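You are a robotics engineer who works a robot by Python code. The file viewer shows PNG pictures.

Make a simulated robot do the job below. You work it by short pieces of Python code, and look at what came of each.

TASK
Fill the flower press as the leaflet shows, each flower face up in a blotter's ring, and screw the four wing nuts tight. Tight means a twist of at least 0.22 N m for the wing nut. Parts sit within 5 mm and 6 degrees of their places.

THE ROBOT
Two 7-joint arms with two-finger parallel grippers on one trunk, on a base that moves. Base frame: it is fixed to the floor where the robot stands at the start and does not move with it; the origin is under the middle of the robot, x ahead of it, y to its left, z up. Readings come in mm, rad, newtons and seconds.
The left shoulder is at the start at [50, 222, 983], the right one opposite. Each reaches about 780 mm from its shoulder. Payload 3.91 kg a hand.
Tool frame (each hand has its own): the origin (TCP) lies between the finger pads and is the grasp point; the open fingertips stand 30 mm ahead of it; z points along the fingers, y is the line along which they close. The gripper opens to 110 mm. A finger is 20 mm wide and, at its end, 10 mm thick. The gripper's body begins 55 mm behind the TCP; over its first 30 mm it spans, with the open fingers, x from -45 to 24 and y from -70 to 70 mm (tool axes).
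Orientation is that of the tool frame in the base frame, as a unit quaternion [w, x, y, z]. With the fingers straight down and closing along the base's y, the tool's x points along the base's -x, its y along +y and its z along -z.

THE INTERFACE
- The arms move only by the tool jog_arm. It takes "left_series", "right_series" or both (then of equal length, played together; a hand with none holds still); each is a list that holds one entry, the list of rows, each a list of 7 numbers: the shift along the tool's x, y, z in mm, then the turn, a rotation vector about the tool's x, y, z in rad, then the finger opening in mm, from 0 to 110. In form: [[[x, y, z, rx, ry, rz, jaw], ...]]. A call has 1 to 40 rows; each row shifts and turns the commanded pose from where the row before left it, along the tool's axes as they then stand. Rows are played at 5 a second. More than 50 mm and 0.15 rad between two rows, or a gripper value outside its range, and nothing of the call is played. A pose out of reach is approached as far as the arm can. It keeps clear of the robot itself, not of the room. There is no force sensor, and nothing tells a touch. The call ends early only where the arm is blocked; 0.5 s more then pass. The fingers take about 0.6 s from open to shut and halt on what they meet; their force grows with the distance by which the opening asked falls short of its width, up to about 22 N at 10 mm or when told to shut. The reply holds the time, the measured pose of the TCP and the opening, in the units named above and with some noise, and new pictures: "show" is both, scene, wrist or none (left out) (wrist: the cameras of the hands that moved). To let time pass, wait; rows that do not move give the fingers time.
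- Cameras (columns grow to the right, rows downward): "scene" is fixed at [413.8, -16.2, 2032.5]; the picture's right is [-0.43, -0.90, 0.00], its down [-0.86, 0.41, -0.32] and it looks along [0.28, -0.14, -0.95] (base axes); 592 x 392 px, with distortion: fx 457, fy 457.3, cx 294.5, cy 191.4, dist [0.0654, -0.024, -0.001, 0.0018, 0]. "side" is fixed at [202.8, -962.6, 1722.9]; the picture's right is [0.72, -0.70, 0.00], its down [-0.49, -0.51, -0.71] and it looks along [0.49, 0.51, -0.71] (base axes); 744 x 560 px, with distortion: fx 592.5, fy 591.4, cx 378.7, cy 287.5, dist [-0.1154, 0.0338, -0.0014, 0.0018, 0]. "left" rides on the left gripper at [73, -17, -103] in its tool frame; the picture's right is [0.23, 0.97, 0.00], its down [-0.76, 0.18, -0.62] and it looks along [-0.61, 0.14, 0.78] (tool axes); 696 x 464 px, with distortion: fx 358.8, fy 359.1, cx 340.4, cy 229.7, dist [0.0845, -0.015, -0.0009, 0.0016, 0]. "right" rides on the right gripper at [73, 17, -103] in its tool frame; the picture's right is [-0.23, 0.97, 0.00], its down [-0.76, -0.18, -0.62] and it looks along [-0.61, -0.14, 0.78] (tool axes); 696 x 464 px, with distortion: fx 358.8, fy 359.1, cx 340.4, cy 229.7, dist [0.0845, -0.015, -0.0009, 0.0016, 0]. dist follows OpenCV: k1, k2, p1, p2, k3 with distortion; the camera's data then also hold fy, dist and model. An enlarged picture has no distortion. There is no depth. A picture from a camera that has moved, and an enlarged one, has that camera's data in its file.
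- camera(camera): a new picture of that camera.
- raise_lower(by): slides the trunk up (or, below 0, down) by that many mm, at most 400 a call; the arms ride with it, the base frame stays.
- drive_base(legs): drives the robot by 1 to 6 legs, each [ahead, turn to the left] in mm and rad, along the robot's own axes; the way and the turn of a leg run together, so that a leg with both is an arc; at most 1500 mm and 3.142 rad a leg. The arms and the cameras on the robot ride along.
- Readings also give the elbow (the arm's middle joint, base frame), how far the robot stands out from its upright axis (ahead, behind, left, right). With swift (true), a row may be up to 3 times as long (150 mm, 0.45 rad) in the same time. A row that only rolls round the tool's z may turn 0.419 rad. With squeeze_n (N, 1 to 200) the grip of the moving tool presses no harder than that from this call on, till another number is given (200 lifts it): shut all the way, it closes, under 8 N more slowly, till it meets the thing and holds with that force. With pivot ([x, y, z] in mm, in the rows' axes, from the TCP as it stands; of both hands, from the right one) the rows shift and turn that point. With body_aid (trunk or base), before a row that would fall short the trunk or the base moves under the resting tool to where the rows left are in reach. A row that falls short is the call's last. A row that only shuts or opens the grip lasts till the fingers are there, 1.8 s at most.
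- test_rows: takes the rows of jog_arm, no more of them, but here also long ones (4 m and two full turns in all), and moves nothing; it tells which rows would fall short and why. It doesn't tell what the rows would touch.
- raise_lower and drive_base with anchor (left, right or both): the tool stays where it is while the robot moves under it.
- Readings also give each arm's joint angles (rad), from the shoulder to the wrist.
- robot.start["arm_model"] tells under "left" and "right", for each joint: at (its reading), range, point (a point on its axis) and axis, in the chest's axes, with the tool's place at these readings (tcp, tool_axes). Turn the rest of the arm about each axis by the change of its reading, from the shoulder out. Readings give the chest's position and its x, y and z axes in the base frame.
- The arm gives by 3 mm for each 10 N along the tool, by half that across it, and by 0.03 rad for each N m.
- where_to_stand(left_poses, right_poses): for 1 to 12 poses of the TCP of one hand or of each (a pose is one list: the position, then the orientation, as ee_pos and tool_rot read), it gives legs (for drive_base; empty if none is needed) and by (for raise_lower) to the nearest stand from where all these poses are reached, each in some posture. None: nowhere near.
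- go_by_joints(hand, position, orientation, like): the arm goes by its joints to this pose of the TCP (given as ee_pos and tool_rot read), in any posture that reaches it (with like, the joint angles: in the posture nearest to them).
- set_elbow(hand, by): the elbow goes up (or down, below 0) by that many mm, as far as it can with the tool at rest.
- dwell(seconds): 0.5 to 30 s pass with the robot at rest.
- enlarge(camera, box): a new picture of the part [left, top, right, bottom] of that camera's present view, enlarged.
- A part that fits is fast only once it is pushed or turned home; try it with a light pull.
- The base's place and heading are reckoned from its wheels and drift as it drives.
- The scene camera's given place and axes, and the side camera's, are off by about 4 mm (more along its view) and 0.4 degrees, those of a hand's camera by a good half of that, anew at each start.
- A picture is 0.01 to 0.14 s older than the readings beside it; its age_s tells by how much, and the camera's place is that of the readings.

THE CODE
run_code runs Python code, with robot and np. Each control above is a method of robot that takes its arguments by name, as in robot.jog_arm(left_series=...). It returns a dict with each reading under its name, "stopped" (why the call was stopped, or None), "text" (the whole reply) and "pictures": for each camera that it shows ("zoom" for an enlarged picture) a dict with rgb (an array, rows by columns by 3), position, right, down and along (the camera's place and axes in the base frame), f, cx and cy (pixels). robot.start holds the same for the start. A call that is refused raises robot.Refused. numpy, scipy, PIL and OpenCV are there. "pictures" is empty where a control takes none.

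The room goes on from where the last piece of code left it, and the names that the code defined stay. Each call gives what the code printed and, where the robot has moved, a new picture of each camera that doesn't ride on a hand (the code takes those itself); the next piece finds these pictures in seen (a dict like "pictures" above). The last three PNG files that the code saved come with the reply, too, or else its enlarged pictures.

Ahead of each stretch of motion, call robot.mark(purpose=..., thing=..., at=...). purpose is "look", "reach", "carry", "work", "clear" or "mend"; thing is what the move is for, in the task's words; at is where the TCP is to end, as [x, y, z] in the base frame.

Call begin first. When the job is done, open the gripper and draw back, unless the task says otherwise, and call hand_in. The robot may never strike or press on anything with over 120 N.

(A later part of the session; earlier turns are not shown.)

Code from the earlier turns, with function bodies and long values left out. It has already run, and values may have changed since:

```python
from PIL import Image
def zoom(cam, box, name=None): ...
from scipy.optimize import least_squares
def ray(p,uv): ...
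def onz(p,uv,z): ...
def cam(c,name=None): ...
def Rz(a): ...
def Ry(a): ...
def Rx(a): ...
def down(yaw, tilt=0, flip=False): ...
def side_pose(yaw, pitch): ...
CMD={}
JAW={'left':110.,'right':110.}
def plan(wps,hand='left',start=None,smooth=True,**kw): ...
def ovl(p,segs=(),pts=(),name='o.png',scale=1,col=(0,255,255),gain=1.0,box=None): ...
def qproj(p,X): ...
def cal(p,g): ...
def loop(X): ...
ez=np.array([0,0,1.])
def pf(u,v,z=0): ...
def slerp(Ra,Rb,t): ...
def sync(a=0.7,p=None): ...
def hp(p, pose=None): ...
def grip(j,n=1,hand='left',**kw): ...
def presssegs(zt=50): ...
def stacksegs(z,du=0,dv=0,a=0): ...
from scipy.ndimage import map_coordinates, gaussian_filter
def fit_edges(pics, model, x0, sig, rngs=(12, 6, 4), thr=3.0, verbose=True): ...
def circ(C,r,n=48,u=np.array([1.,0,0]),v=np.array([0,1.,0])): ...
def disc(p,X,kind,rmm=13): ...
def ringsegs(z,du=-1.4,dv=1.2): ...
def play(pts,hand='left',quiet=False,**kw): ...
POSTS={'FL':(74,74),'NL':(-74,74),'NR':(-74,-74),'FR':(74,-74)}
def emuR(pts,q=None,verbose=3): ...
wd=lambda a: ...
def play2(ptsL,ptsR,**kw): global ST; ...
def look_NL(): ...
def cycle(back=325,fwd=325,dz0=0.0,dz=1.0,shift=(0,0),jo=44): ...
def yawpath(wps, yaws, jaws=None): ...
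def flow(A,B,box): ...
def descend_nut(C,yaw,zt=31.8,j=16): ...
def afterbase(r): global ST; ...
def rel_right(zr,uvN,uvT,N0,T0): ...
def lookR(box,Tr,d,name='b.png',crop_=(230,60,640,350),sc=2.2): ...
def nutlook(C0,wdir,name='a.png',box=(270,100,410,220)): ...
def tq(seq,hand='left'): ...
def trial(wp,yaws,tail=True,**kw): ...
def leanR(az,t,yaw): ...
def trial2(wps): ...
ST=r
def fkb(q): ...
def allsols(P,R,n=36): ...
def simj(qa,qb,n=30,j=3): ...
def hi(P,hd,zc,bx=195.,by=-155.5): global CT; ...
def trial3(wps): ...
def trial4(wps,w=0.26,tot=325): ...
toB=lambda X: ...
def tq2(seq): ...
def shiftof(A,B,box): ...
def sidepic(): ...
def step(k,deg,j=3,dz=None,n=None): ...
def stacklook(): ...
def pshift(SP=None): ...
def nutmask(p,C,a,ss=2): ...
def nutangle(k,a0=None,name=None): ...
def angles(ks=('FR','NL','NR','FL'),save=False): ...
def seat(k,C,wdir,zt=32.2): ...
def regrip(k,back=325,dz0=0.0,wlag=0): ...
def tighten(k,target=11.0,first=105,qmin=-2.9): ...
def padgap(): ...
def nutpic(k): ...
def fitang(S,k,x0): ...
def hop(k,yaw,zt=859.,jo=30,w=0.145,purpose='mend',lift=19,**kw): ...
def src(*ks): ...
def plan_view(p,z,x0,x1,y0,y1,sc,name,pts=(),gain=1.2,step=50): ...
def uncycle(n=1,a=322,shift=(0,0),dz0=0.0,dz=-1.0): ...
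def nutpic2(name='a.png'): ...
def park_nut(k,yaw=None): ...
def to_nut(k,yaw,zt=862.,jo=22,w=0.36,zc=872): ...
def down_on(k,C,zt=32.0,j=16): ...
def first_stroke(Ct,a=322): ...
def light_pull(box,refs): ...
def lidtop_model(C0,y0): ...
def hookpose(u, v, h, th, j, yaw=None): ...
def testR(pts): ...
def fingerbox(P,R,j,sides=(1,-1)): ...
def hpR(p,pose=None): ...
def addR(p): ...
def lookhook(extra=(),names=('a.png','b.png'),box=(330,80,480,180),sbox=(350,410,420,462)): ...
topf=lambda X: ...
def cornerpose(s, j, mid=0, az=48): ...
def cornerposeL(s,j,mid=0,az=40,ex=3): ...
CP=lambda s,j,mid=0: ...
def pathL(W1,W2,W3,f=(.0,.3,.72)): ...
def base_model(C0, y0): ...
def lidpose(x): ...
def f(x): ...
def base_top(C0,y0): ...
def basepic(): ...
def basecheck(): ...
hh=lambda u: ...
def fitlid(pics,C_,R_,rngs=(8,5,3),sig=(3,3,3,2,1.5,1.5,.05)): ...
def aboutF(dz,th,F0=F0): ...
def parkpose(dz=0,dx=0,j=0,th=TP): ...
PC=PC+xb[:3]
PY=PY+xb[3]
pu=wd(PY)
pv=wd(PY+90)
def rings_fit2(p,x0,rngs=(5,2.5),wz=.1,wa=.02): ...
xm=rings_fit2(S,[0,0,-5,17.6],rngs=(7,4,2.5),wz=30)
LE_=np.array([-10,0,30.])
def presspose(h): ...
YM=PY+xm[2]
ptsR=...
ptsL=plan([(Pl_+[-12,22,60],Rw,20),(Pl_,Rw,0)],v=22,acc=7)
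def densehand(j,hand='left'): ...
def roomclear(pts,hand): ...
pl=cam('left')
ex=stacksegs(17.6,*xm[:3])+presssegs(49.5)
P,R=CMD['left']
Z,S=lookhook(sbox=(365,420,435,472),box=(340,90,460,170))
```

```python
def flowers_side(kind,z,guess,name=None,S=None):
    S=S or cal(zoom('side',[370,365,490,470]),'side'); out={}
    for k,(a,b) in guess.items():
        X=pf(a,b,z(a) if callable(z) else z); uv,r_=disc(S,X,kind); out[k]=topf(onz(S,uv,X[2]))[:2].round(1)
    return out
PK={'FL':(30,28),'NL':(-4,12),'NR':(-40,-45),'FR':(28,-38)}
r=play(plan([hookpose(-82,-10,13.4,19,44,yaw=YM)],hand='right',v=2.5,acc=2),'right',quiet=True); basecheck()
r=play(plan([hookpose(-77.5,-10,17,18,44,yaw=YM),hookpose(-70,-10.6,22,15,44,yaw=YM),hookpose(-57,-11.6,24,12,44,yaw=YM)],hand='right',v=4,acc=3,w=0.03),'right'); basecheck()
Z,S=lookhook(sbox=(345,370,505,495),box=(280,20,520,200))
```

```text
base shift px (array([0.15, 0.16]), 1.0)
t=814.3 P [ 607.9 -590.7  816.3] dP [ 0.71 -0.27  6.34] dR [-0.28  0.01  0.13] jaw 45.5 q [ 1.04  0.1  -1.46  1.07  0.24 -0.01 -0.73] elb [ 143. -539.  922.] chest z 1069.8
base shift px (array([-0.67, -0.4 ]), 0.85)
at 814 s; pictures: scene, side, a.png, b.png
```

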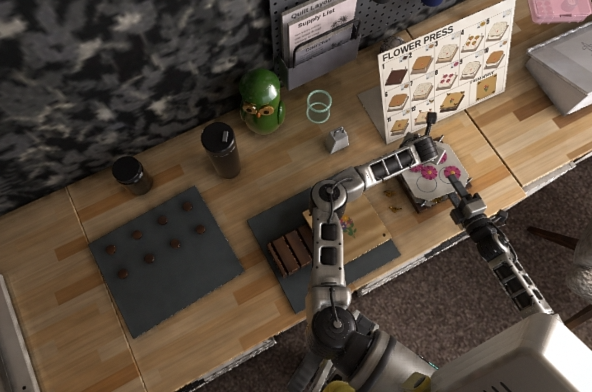

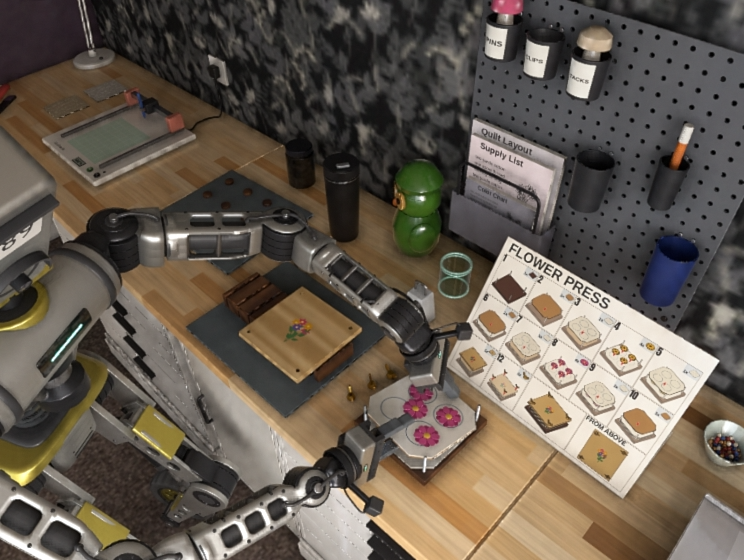

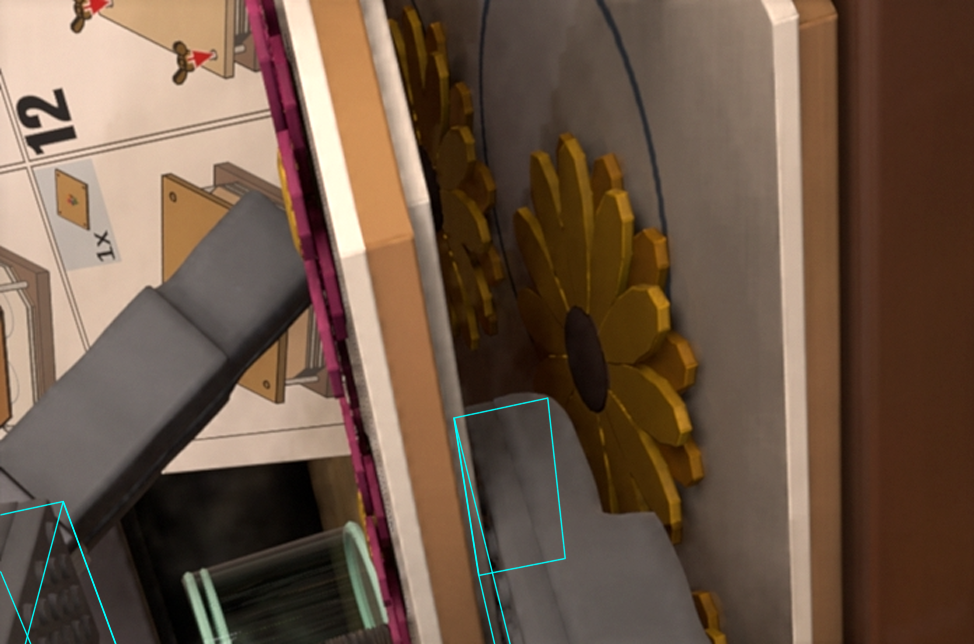

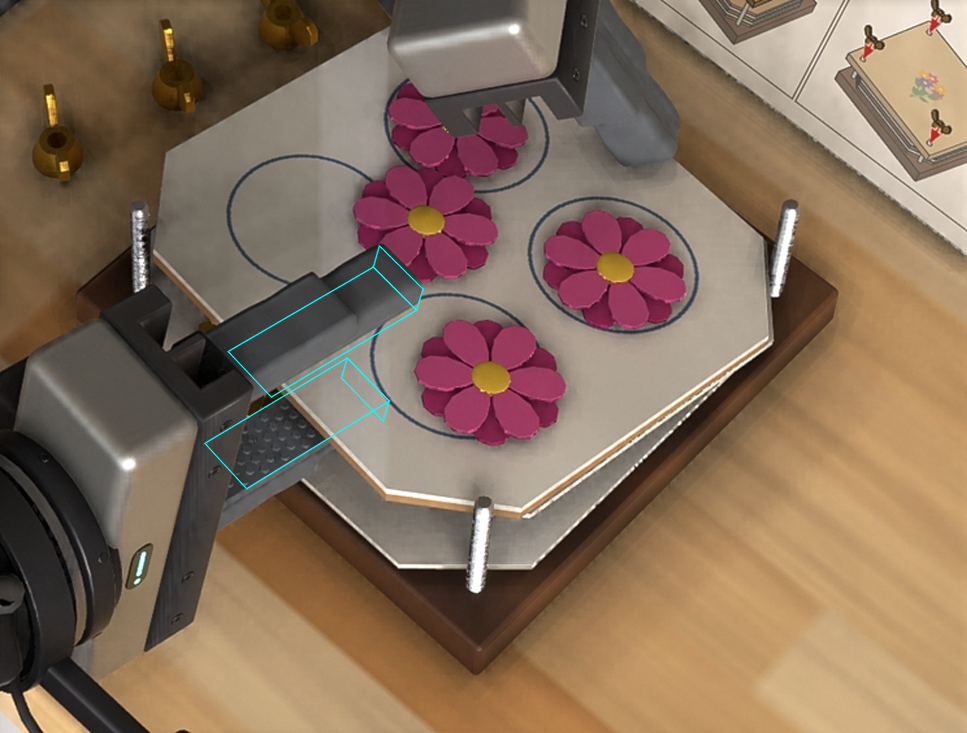

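```python
Sf=cal(zoom('side',[345,350,505,495]),'side')
Q=Rz(xm[2])[:2,:2]
for k,uv in dict(FR=(635,371),NR=(514,495),NL=(456,337),FL=(489,232)).items():
    X=topf(onz(Sf,(np.array(uv)+.5)/1.4-.5,PC[2]+17.6+4)); print(k,'flat',(Q.T@(X[:2]-xm[:2])).round(1))
def packR(x): return Rz(PY+x[3])@Ry(x[4])@Rx(x[5])
def ring_obs(p,C,R_,rng):
    im=gaussian_filter(p['rgb'].astype(float),(1,1,0)); g=im.mean(2); Q=[]
    for a in(-35,35):
        for b in(-35,35):
            for t in np.arange(0,6.28,.08):
                rr=np.arange(27.54-rng,27.54+rng,.05); uv=qproj(p,C+(np.array([a,b,0])+rr[:,None]*np.array([np.cos(t),np.sin(t),0]))@R_.T)
                if uv.min()<1 or uv[:,0].max()>g.shape[1]-2 or uv[:,1].max()>g.shape[0]-2: continue
                v=map_coordinates(g,[uv[:,1],uv[:,0]],order=1); k=v.argmin(); e=min(v[:8].mean(),v[-8:].mean())
                ends=np.array([im[int(uv[i,1]),int(uv[i,0])] for i in(0,-1)])
                if e-v[k]>0.18*e and 10<k<len(rr)-10 and e>0.6*np.percentile(g,90) and (ends.min(1)/ends.max(1)).min()>.7: Q.append((a,b,uv[k]))
    return Q
def onpl(p,uv,C,R_,h=0):
    o,v=ray(p,uv); n=R_[:,2]; X=o+v*((C+n*h-o)@n)/(v@n); return R_.T@(X-C)
def pack_fit(pics,x0,sig=(9,9,1,9,2,1),rngs=(7,4,2.5)):
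    x=np.array(x0,float)
    for rng in rngs:
        obs=[(p,ring_obs(p,pf(*x[:3]),packR(x),rng)) for p in pics]
        pre=[(np.array(p['position']),np.array([ray(p,q[2])[1] for q in Q]),np.array([q[:2] for q in Q],float)) for p,Q in obs if len(Q)>5]
        def f(y):
            C=pf(*y[:3]); R_=packR(y); n=R_[:,2]; r=[]
            for o,V,AB in pre:
                X=(o+V*(((C-o)@n)/(V@n))[:,None]-C)@R_; r.append(np.linalg.norm(X[:,:2]-AB,axis=1)-27.54)
            return np.concatenate(r+[0.2*(y-x0)/np.array(sig)])
        s=least_squares(f,x,loss='cauchy',f_scale=.2); x=s.x
    print('pack',x,[len(Q) for p,Q in obs],np.median(np.abs(s.fun)).round(2)); return x
xp=pack_fit([Sf],[0,0,26,-5.45,8,0]); C_,R_=pf(*xp[:3]),packR(xp)
for k,g in dict(FR=(33,-36),NR=(-33,-49),NL=(-6,14)).items():
    uv,r_=disc(Sf,C_+R_@[*g,4],'p'); print(k,'tilted',onpl(Sf,uv,C_,R_,4)[:2].round(1),round(r_,1))
```

```text
FR flat [ 30.5 -38.7]
NR flat [-34.9 -47.4]
NL flat [-8.2 11.4]
FL flat [30.7 36.8]
pack [ 0.07 -0.32 27.62 -5.37  9.28 -0.79] [162] 0.09
FR tilted [ 31.3 -38.4] 5.7
NR tilted [-32.8 -46.5] 5.8
NL tilted [-6.7 11.5] 5.6
at 814 s; pictures: 1332_zoom.png
```

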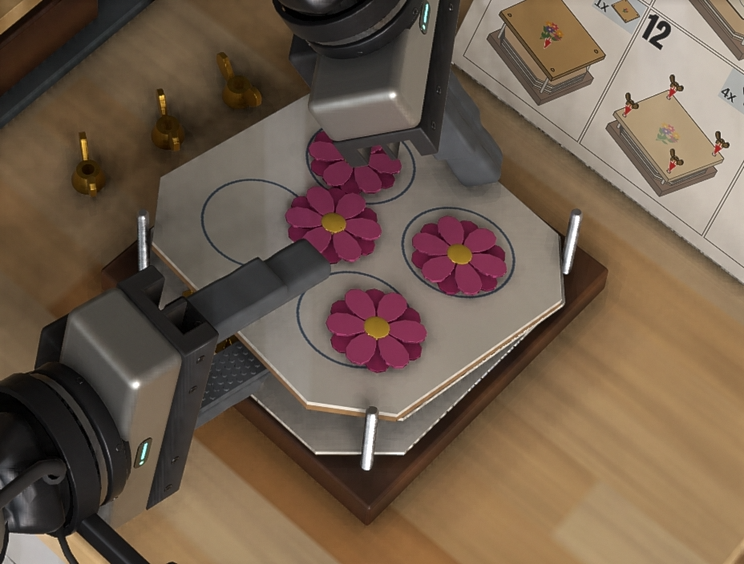

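```python
P,R=CMD['left']; ptsL=plan([(P+ez*30,R,10),(np.array([745.,-552,910]),R,58)],v=25,acc=6)
P,R=CMD['right']; HP=lambda h,j,th=11.5:hookpose(-56.5,-11.6,h,th,j,yaw=YM)
ptsR=[(P,R,44),(P,R,44),HP(25.5,38,11.9),HP(27,31,11.8),HP(28.5,24,11.7),HP(29.8,18,11.6),HP(30.6,13),HP(30.8,10),(*HP(30.8,8)[:2],0)]
print(len(ptsL),tq(ptsL),testR(ptsR))
r=play2(ptsL,ptsR,squeeze_n=10); r=grip(0,1,'right'); basecheck()
Z,S=lookhook(sbox=(345,350,505,495),box=(280,20,520,200))
```

```text
8 every row is in reach every row is in reach
left 821.3 [ 744.7 -552.4  909.9] [-0.3 -0.4 -0.1] [-0.13 -0.14 -0.03] 57.5 [1.485, 0.787, -1.417, 1.396, 1.15, -1.251, -2.407]
right 821.3 [ 604.6 -590.9  805.6] [ 0.73 -0.77  6.7 ] [-0.14 -0.18  0.23] 7.1 [1.004, 0.105, -1.429, 1.049, 0.215, 0.023, -0.75]
t=821.6 P [ 604.6 -590.9  805.6] dP [ 0.73 -0.77  6.7 ] dR [-0.14 -0.18  0.23] jaw 7.1 q [ 1.    0.1  -1.43  1.05  0.21  0.02 -0.75] elb [ 142. -534.  912.] chest z 1070.3
base shift px (array([-0.82, -0.37]), 0.85)
at 822 s; pictures: scene, side, a.png, b.png
```

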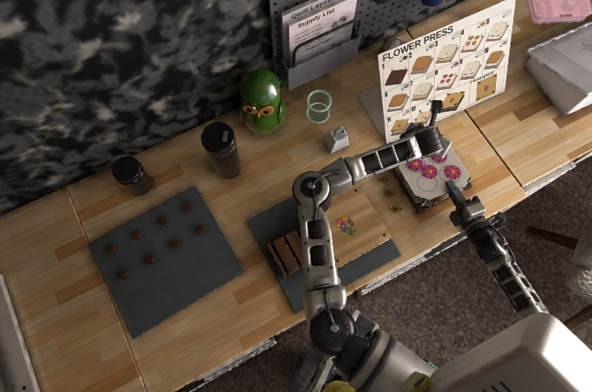

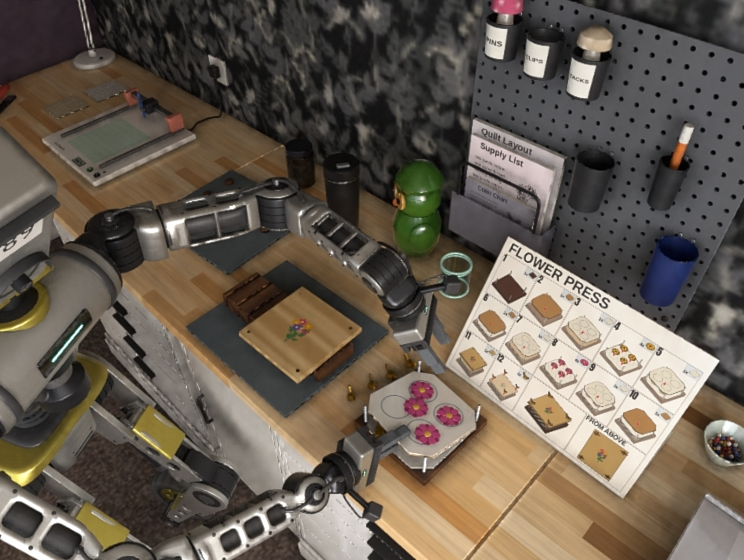

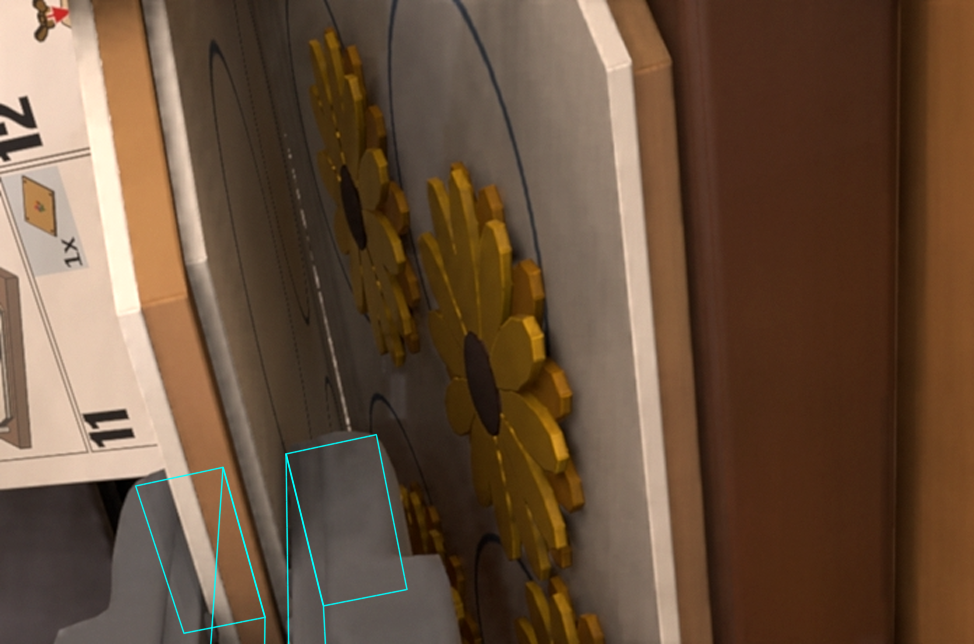

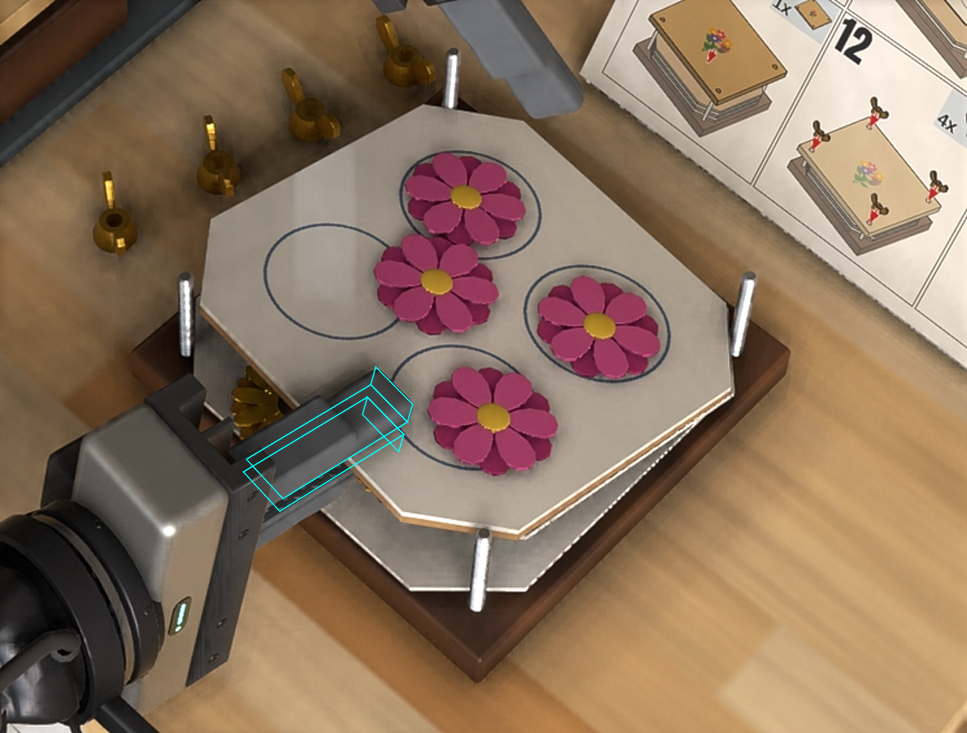

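```python
P,R=CMD['right']; FH=np.array([0,0,157.]); F0=P+R@FH
def aboutF(dz,th,du=0,yaw=None): R_=side_pose(YM if yaw is None else yaw,th); return F0+ez*dz+pu*du-R_@FH,R_,0
pts=plan([aboutF(13,10.5,-0.5),aboutF(33,6,-0.8),aboutF(58,1,-0.8)],hand='right',v=5,acc=2.5,w=0.025)
Rh=side_pose(-28,0.5); Ph=np.array([524.,-748,828])
P1,R1,_=pts[-1]
pts2=plan([(P1+ez*8+[-12,-30,0],slerp(R1,Rh,.15),0),(Ph,Rh,0)],hand='right',start=pts[-1],v=20,acc=4,w=0.06)
print(len(pts),len(pts2),testR(pts+pts2),P1); o=emuR(pts+pts2,verbose=6)
r=play(pts,'right'); basecheck(); zoom('side',[345,340,505,495],'a.png')
```

```text
10 13 every row is in reach [ 599.95 -589.9   828.34]
1 [ 604. -590.  801.] [ 0.99  0.1  -1.42  1.04  0.21  0.02 -0.76] E [ 142. -532.  910.] W [ 418. -576.  839.] 0.0
7 [ 600. -590.  820.] [ 0.9   0.1  -1.27  1.07  0.15  0.09 -0.84] E [ 133. -520.  890.] W [ 412. -575.  835.] 0.0
13 [ 592. -611.  835.] [ 0.86  0.11 -1.17  1.07  0.12  0.12 -0.87] E [ 127. -518.  883.] W [ 403. -588.  838.] 0.0
19 [ 543. -714.  833.] [ 0.78  0.13 -0.89  1.01  0.07  0.06 -0.98] E [ 112. -511.  868.] W [ 368. -641.  835.] 0.0
23 [ 524. -748.  828.] [ 0.76  0.12 -0.78  0.96  0.04  0.06 -1.03] E [ 113. -507.  865.] W [ 356. -659.  830.] 0.0
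t=826.8 P [ 600.4 -590.2  832.2] dP [ 0.45 -0.3   3.86] dR [-0.13  0.5   0.18] jaw 7.1 q [ 0.88  0.1  -1.22  1.08  0.12  0.12 -0.86] elb [ 132. -517.  883.] chest z 1070.3
base shift px (array([-0.66, -0.8 ]), 0.87)
at 827 s; pictures: scene, side, a.png
```

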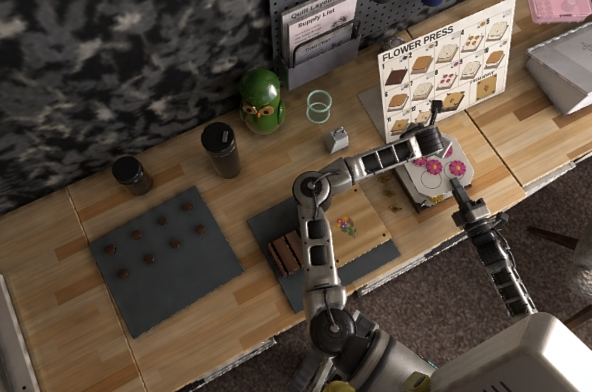

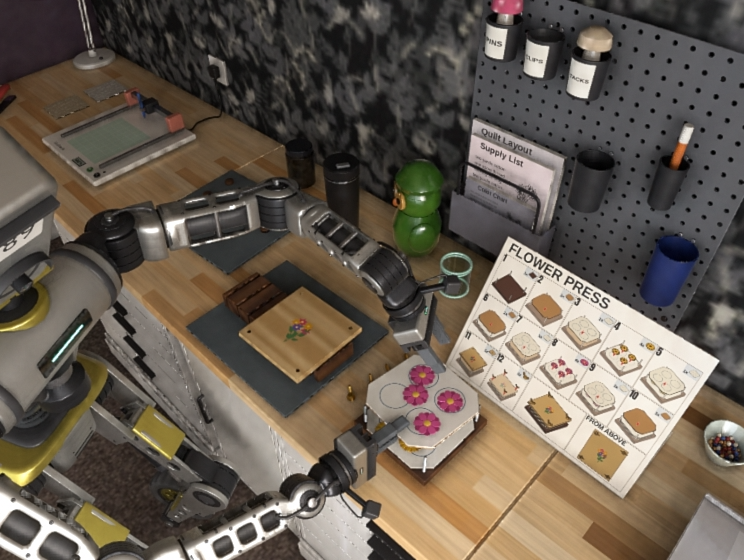

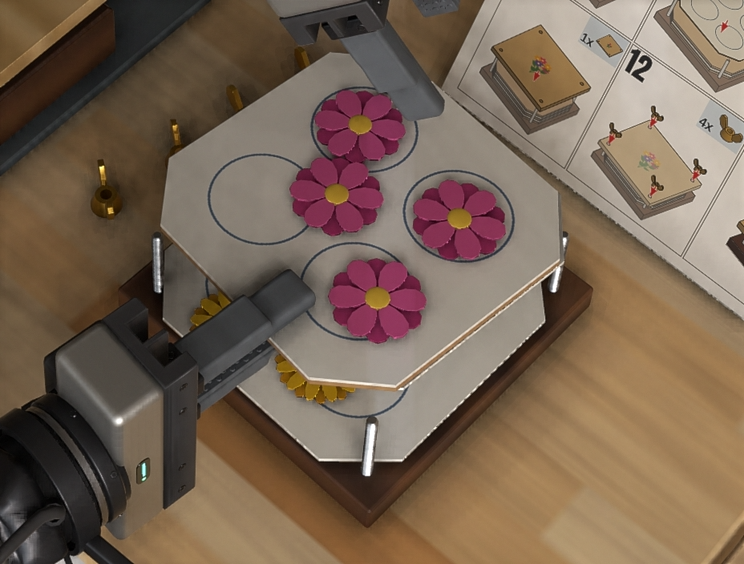

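```python
r=play(pts2,'right')
S=cal(zoom('side',[345,350,505,495]),'side')
xb=fit_edges([S],base_top(PC,PY),[0,0,0,0],(3,3,.01,1.5),rngs=(6,4,3)); print(xb)
x1=rings_fit2(S,[-2.5,0,0,6],rngs=(6,4,2.5),wz=30)
ovl(S,stacksegs(6,*x1[:3])+presssegs(49.5),name='a.png',scale=1.4)
pl=hp(cam('left')); ovl(pl,presssegs(49.5),name='b.png',scale=1.4)
```

```text
t=832.1 P [ 523.5 -747.1  832. ] dP [-0.5  0.9  4. ] dR [0.18 0.28 0.23] jaw 7.1 q [ 0.77  0.14 -0.8   0.99  0.01  0.04 -0.98] elb [ 110. -510.  865.] chest z 1070.3
fit [-0.12  0.52  0.   -0.21] n [36] med 0.36
[-0.12  0.52  0.   -0.21]
rings [-3.21  0.   -0.57  6.  ] 187 0.1
at 834 s; pictures: scene, side, a.png, b.png
```

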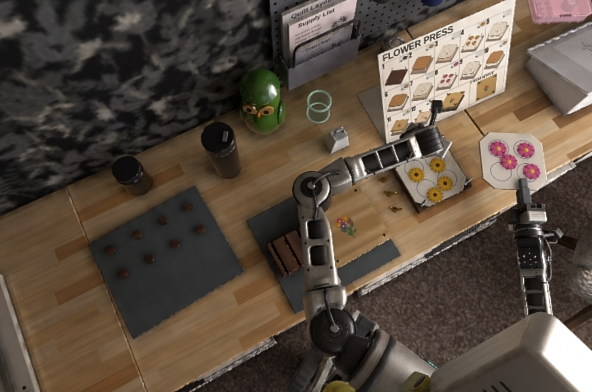

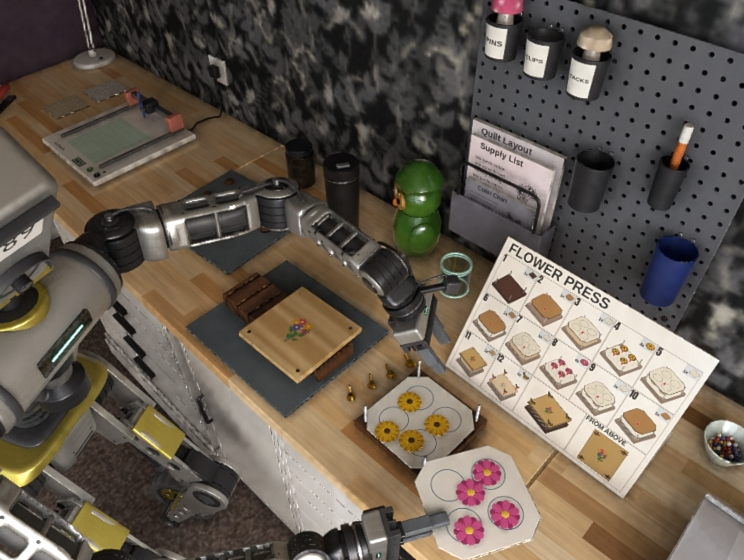

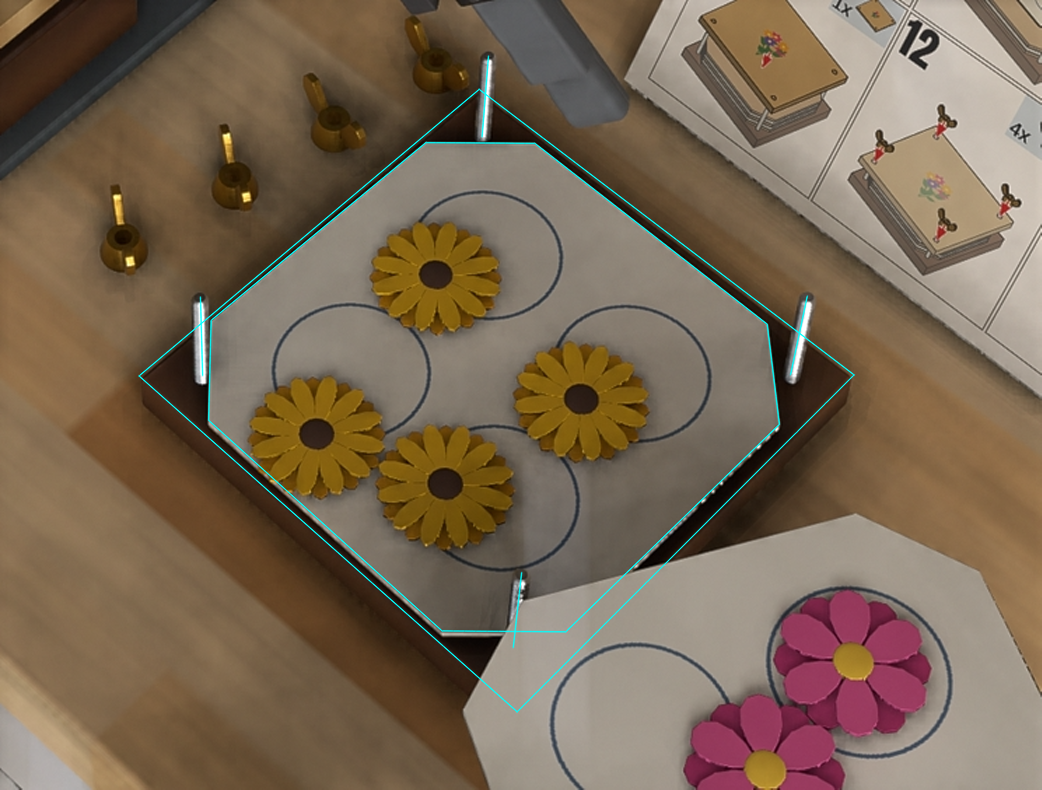

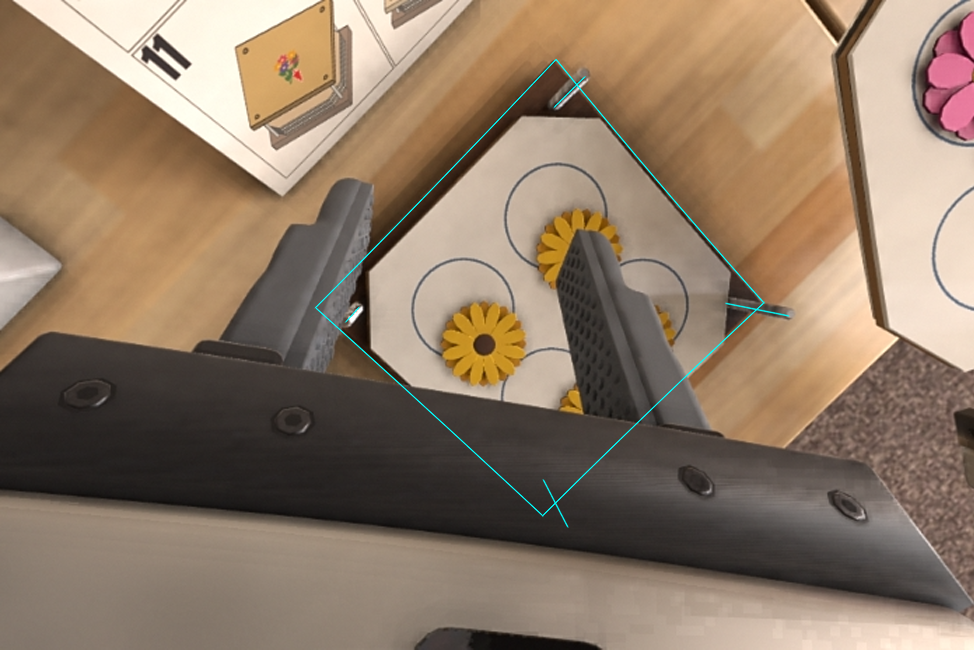

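```python
YF={}
for k,uv in dict(FL=(436,274),FR=(581,398),NR=(445,484),NL=(317,433)).items():
    X=onz(S,(np.array(uv)+.5)/1.4-.5,PC[2]+6+3.7); uv2,r_=disc(S,X,'y'); YF[k]=topf(onz(S,uv2,X[2]))[:2]
print(YF)
AB={'FL':(35,35),'FR':(35,-35),'NR':(-35,-35),'NL':(-35,35)}
LOW=np.array([-8.3,0,29.0])   # pad point that meets the flower's rim
def gpose(uv,hlow,j,yaw=-55):
    # lowest fingertip edge at height hlow, flower centre at uv
    R_=down(yaw,30,True); P_=pf(uv[0],uv[1],0)-R_@LOW; P_[2]=PC[2]+hlow-(R_@LE_)[2]; return P_,R_,j
def postclear(pts):
    best=99
    for P_,R_,j_ in pts:
        g=[(x,s*(j_/2+t),z) for s in(-1,1) for x in(-10,0,10) for z,tt in((30,10),(20,10),(12,13),(0,14),(-12,16),(-25,18),(-40,21),(-55,24)) for t in(0,tt/2,tt)]
        X=np.vstack([P_+np.array(g)@R_.T,P_+densehand(j_)@R_.T])
        for a,b in POSTS.values():
            B=pf(a,b,49.5); d=np.hypot(np.maximum(np.linalg.norm((X-B)[:,:2],axis=1)-3,0),np.maximum(X[:,2]-B[2],0)).min(); best=min(best,d)
    return round(float(best),1)
for k in AB: print(k,postclear([gpose(YF[k],6.8,58)]),postclear([gpose(np.array(AB[k])+[-1.4,0],6.8,58)]))
Ph,Rh_,_=gpose(YF['FL'],6+17,58)
pts=plan([(Ph+[6,-2,45],Rh_,58),(Ph,Rh_,58)],v=30,acc=8); print(tq(pts+plan([gpose(YF['FL'],6.8,58)],start=pts[-1])),postclear(pts))
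robot.mark(purpose='mend',thing='yellow flower',at=[float(v) for v in gpose(YF['FL'],6.8,58)[0]])
r=play(pts,squeeze_n=4); pl=cam('left'); sync(0.7,pl)
Lz=hp(zoom('left',[140,10,520,280])); x2=rings_fit2(Lz,x1,wz=.1,wa=.3); ovl(Lz,ringsegs(x2[3],x2[0],x2[1]),name='a.png',scale=1.3)
X=pf(*YF['FL'],x2[3]+3.7); uv,_=disc(Lz,X,'y'); print(topf(onz(Lz,uv,X[2])))
```

```text
{'FL': array([10.95, 40.01]), 'FR': array([  8.85, -31.28]), 'NR': array([-49.37, -20.18]), 'NL': array([-66.53,  24.69])}
FL 13.4 7.9
FR 34.2 25.9
NR 15.5 8.5
NL 16.1 22.1
every row is in reach 26.3
t=838.0 P [ 693.4 -533.   811.1] dP [-1.3   0.51 -1.08] dR [-0.13 -0.14 -0.03] jaw 57.5 q [ 1.32  0.81 -1.52  1.58  0.96 -1.13 -2.14] elb [ 693. -178. 1017.] chest z 1070.7
sync [-0.93  0.94 -0.83] [-0.07 -0.12  0.02]
rings [-1.3   0.78 -0.33  7.86] 89 0.05
[12.95 40.96 11.56]
at 838 s; pictures: scene, side, a.png
```

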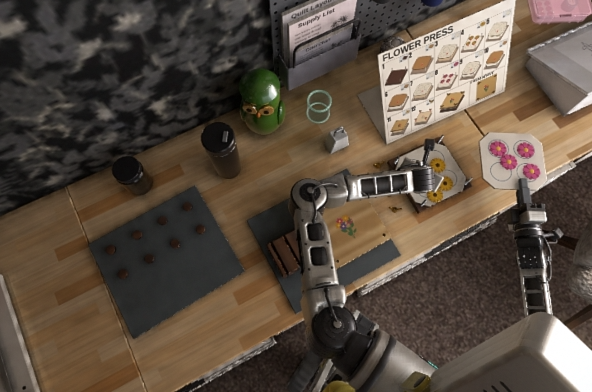

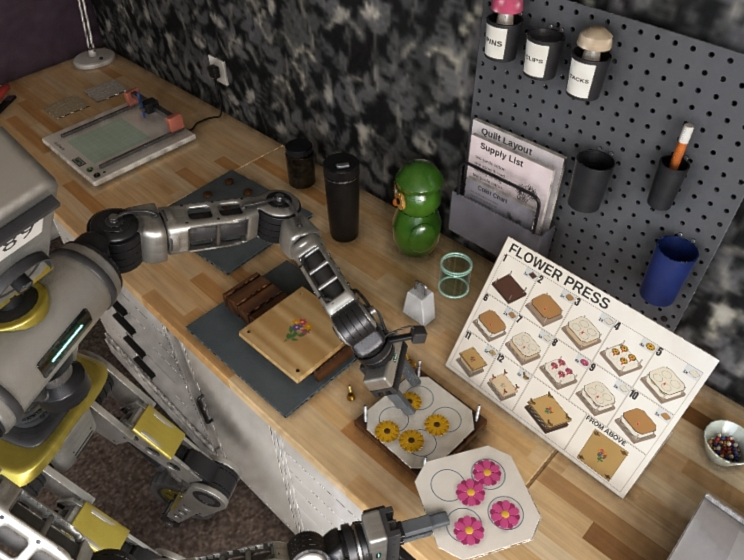

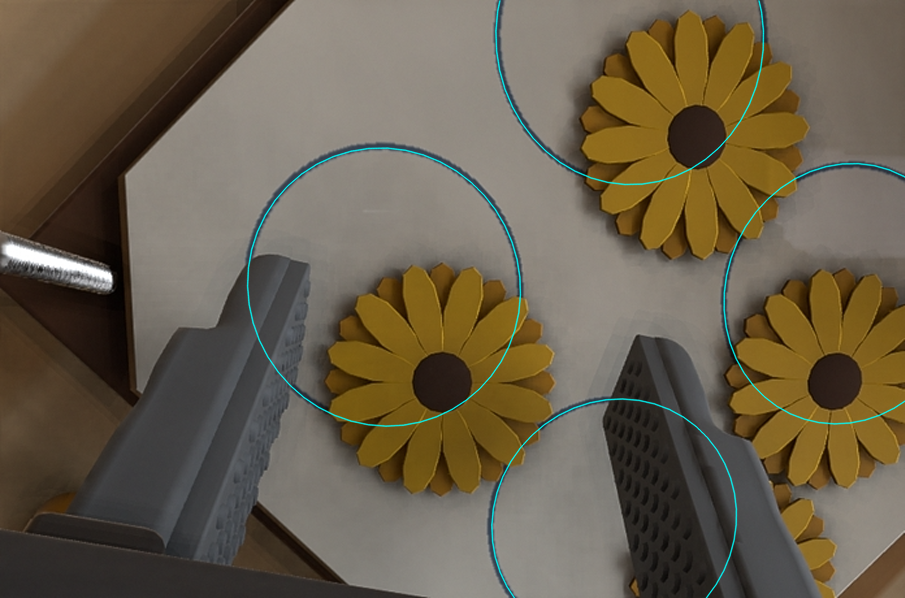

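```python
def look_flower(uvg,kind,x0,name='a.png',box=(140,20,520,290),wz=.1):
    Lz=hp(zoom('left',box)); x=rings_fit2(Lz,x0,wz=wz,wa=.5)
    if x is None: x=np.array(x0)
    X=pf(*uvg,x[3]+3.7); uv,r_=disc(Lz,X,kind); F=topf(onz(Lz,uv,X[2]))[:2]
    if name: ovl(Lz,[s for a in(-35,35) for b in(-35,35) for s in loop(circ(pf(*(Rz(x[2])[:2,:2]@[a,b]+x[:2]),x[3]),27.54))],pts=[pf(*F,x[3]+3.7)],name=name,scale=1.2)
    return F,x,r_
HL=9.2
r=play(plan([gpose([12.95,40.96],HL,57)],v=8,acc=5),quiet=True); r=grip(0,1)
F,x2,r_=look_flower([12.95,40.96],'y',x2); print(F,r_)
```

```text
t=842.3 P [ 698.  -532.8  799.2] dP [ 1.32 -0.27  0.82] dR [-0.13 -0.14 -0.03] jaw 44.7 q [ 1.3   0.81 -1.52  1.56  0.94 -1.1  -2.15] elb [ 691. -174. 1010.] chest z 1070.7
rings [-2.36  0.11 -0.32  7.17] 86 0.05
[14.09 40.1 ] 6.1532483838486955
at 842 s; pictures: scene, side, a.png
```

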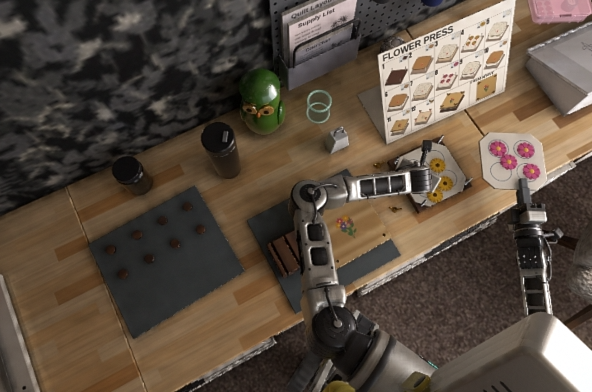

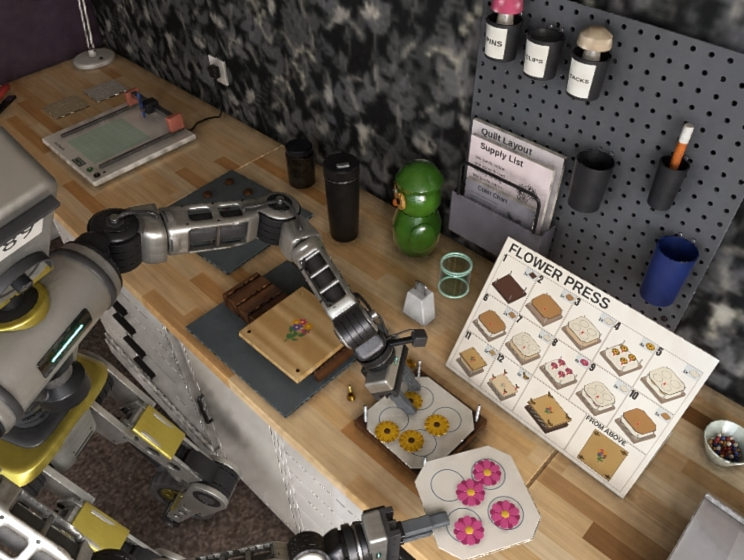

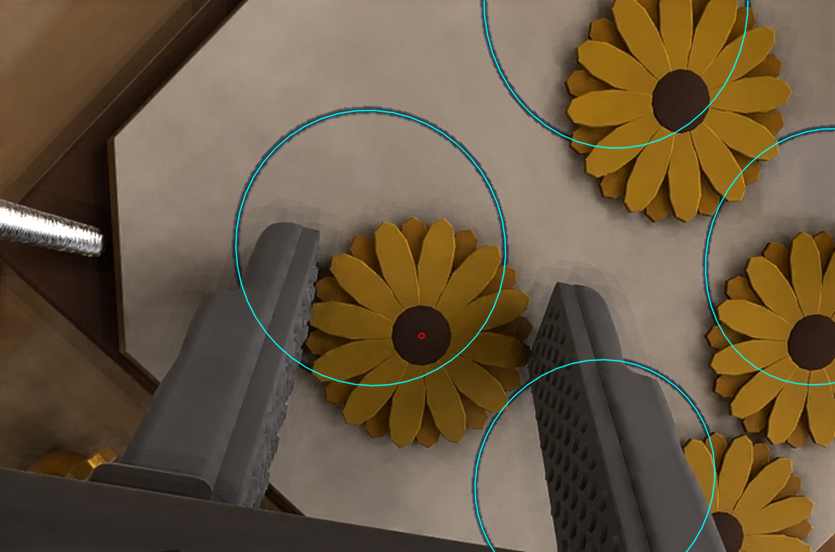

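```python
def ringc(x,ab): return Rz(x[2])[:2,:2]@np.array(ab,float)+x[:2]
def shift_flower(k,kind,F,x,shift=(1.4,0),up=3.0):
    P,R=CMD['left']; d=ringc(x,AB[k])+shift-F; D=pu*d[0]+pv*d[1]; L=np.linalg.norm(D)
    wps=[(P+D*.12+ez*up,R),(P+D*.88+ez*up,R),(P+D+ez*0.3,R)] if L>6 else [(P+D*.5+ez*1.5,R),(P+D+ez*0.3,R)]
    play(plan(wps,v=7,acc=3.5),quiet=True)
    F2,x2,r_=look_flower(F+d,kind,x); e=F2-ringc(x2,AB[k])-shift; print(k,'held, off target by',e.round(2),'opening',ST['left_opening']); return F2,x2,e
def drop_flower(k,kind,F,x,e,shift=(1.4,0),j=53):
    P,R=CMD['left']; pts=[]
    if np.linalg.norm(e)>0.8: P=P-(pu*e[0]+pv*e[1])*.85; pts=[(P,R,0),(P,R,0)]
    play(pts+[(P,R,j)],quiet=True)
    F2,x2,r_=look_flower(F,kind,x); print(k,'let go, from ring centre',(F2-ringc(x2,AB[k])).round(2)); return F2,x2
F2,x2,e=shift_flower('FL','y',F,x2)
if np.linalg.norm(e)<3: F2,x2=drop_flower('FL','y',F2,x2,e)
```

```text
rings [-2.49  0.88 -0.36  6.13] 86 0.06
FL held, off target by [-0.07 -0.77] opening 44.7
rings [-2.42  0.66 -0.34  6.47] 97 0.05
FL let go, from ring centre [ 1.32 -0.51]
at 848 s; pictures: scene, side, a.png
```

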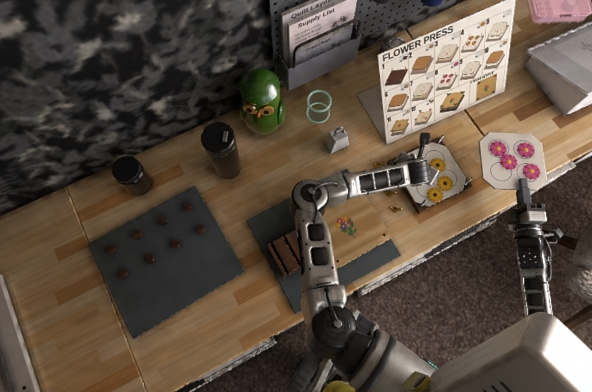

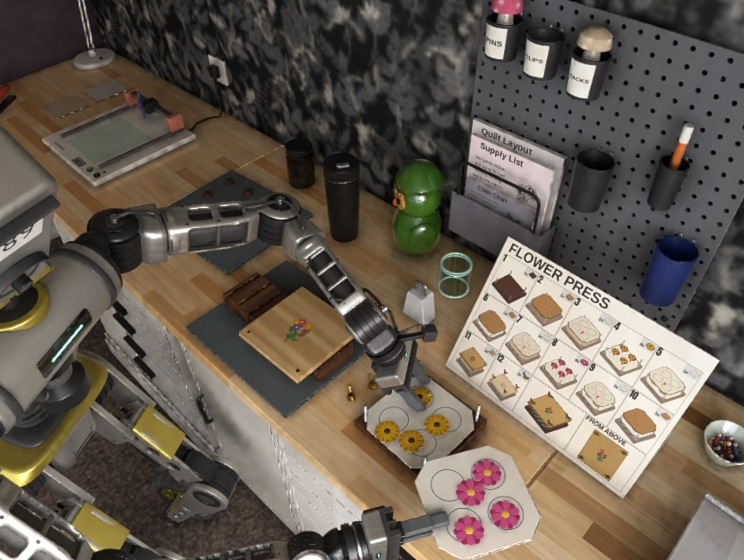

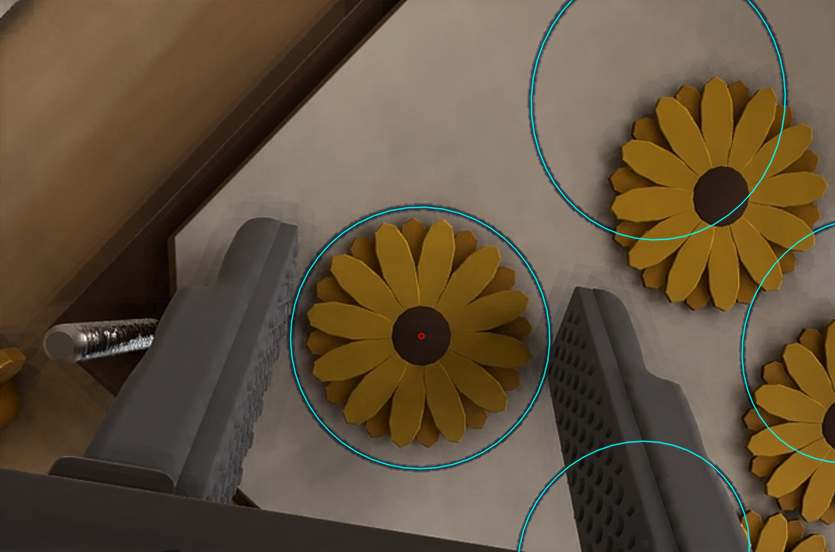

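```python
def to_flower(k,kind,uv,x,hl,j=57,yaw=-55):
    P,R=CMD['left']; Pg,Rg_,_=gpose(uv,hl,j,yaw); d=(Pg-P)*[1,1,0]; zt=Pg[2]+13
    z=lambda q,h:np.array([q[0],q[1],h])
    pts=plan([(z(P,max(P[2]+8,zt-4)),R,JAW['left']),(z(P+d*.5,zt+3),slerp(R,Rg_,.5),j),(z(Pg,zt-3),Rg_,j),(Pg,Rg_,j)],v=20,acc=6)
    s=tq(pts); pc=postclear(pts); print(k,len(pts),s,pc); assert 'every' in s and pc>3
    robot.mark(purpose='mend',thing=('yellow' if kind=='y' else 'pink')+' flower',at=[float(v) for v in Pg])
    play(pts,quiet=True); F,x2,r_=look_flower(uv,kind,x); print('   before grip: flower off the pads by',(F-uv).round(2),'tip over blotter',round(hl-x2[3],2))
    P,R=CMD['left']; dz=(x2[3]+1.6-hl); dz=dz if abs(dz)>0.7 else 0; e=F-uv; e=e if np.linalg.norm(e)>2 else e*0
    P=P+ez*dz+pu*e[0]+pv*e[1]
    play(([(P,R,j)]*2 if (dz or e.any()) else [])+[(P,R,0)],quiet=True)
    F,x2,r_=look_flower(F,kind,x2); print('   gripped',ST['left_opening'],F); return F,x2
def fix_flower(k,kind,uv,x,hl,shift=(1.4,0),yaw=-55):
    F,x=to_flower(k,kind,uv,x,hl,yaw=yaw); assert 42<ST['left_opening']<50
    F2,x,e=shift_flower(k,kind,F,x,shift); assert np.linalg.norm(e)<3.5
    return drop_flower(k,kind,F2,x,e,shift)
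off=x2[:2]-x1[:2]
F2,x2=fix_flower('FR','y',YF['FR']+off,x2,8.3)
F2,x2=fix_flower('NR','y',YF['NR']+off,x2,8.3)
```

```text
FR 7 every row is in reach 11.9
rings [-1.91  0.54 -0.33  7.01] 55 0.04
   before grip: flower off the pads by [0.94 0.2 ] tip over blotter 1.29
rings [-2.1   0.79 -0.33  6.43] 62 0.05
   gripped 45.1 [ 12.99 -34.64]
rings [-1.19  1.51 -0.34  5.8 ] 75 0.05
FR held, off target by [-0.99 -0.76] opening 45.1
rings [-1.25  1.07 -0.32  6.43] 82 0.05
FR let go, from ring centre [ 1.62 -0.22]
NR 8 every row is in reach 16.6
rings [-2.51 -0.12 -0.37  6.51] 117 0.06
   before grip: flower off the pads by [ 0.35 -0.6 ] tip over blotter 1.79
rings [-2.91 -0.08 -0.36  5.55] 121 0.07
   gripped 45.4 [-47.03 -21.13]
rings [-1.94  0.05 -0.37  5.65] 123 0.06
NR held, off target by [-0.96 -0.15] opening 45.4
rings [-1.69  0.38 -0.38  6.01] 123 0.06
NR let go, from ring centre [ 1.32 -0.49]
at 872 s; pictures: scene, side, a.png
```

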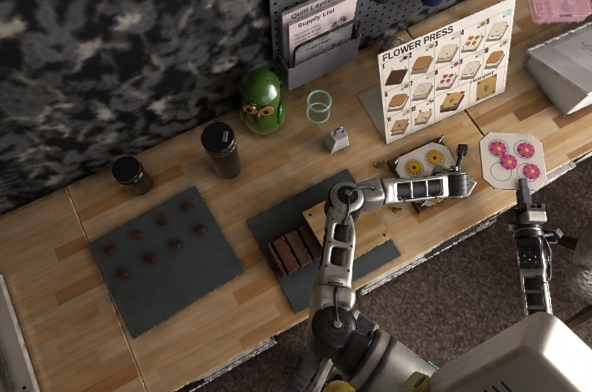

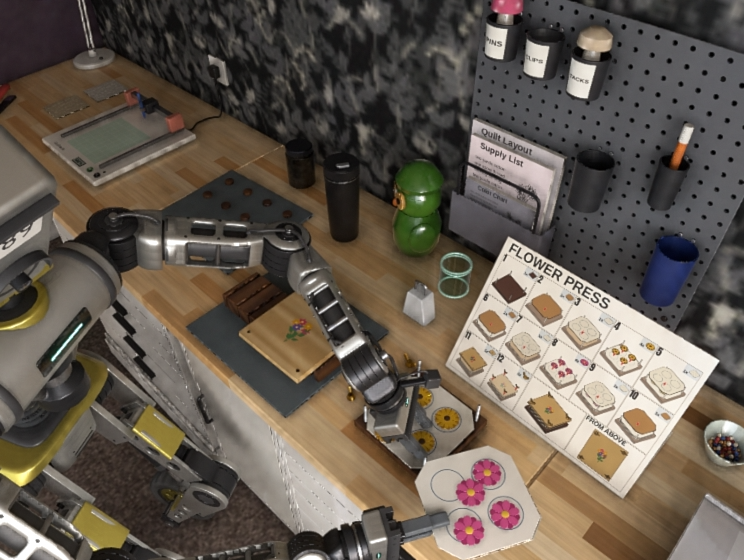

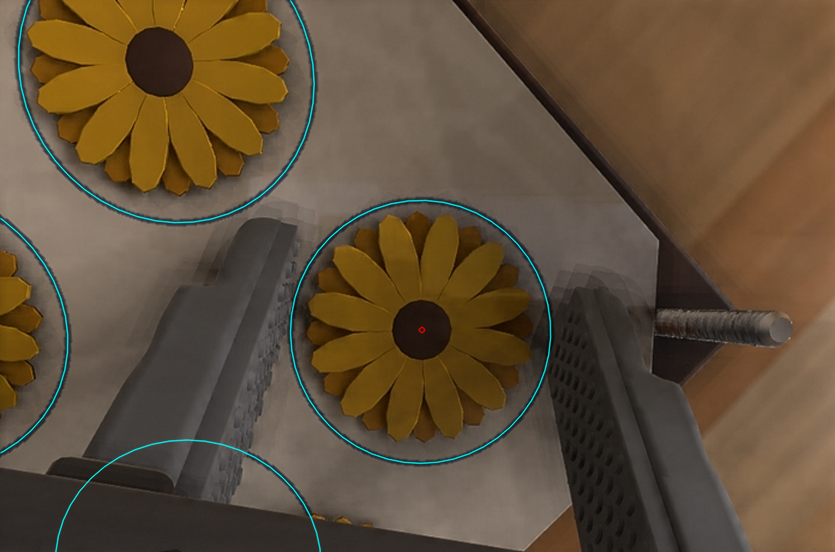

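```python
F2,x2=fix_flower('NL','y',YF['NL']+off,x2,7.8)
P,R=CMD['left']; Pw=np.array([735.,-540,925]); robot.mark(purpose='clear',thing='yellow flower',at=[float(v) for v in Pw])
pts=plan([(P+ez*22,R,55),(P+[25,0,75],R,57),(Pw,R,57)],v=34,acc=8); print(tq(pts),postclear(pts)); r=play(pts)
S=cal(zoom('side',[345,350,505,495]),'side'); x1=rings_fit2(S,x1,wz=30,wa=.02); YF1={}
for k in AB:
    X=pf(*ringc(x1,AB[k]),6+3.7); uv,_=disc(S,X,'y'); YF1[k]=topf(onz(S,uv,X[2]))[:2]; print(k,'from ring',(YF1[k]-ringc(x1,AB[k])).round(2))
Image.fromarray(S['rgb']).save('b.png')
```

```text
NL 7 every row is in reach 11.8
rings [-1.79  0.29 -0.36  6.52] 106 0.05
   before grip: flower off the pads by [ 0.94 -0.25] tip over blotter 1.28
rings [-1.86  0.57 -0.35  6.52] 109 0.05
   gripped 44.8 [-65.    25.14]
rings [-1.51  1.15 -0.37  6.58] 140 0.07
NL held, off target by [-0.38 -0.62] opening 44.8
rings [-1.57  1.1  -0.38  6.86] 151 0.06
NL let go, from ring centre [ 0.95 -0.5 ]
every row is in reach 28.9
t=888.7 P [ 734.  -541.   924.8] dP [-1.  -1.  -0.2] dR [ 0.39  0.25 -0.19] jaw 55.9 q [ 1.51  0.82 -1.42  1.47  1.17 -1.29 -2.37] elb [ 698. -177. 1063.] chest z 1070.5
rings [-3.27 -0.01 -0.53  6.  ] 200 0.1
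FL from ring [ 1.23 -0.69]
FR from ring [ 1.45 -0.51]
NR from ring [ 1.   -0.81]
NL from ring [ 0.74 -0.68]
at 889 s; pictures: scene, side, a.png, b.png
```

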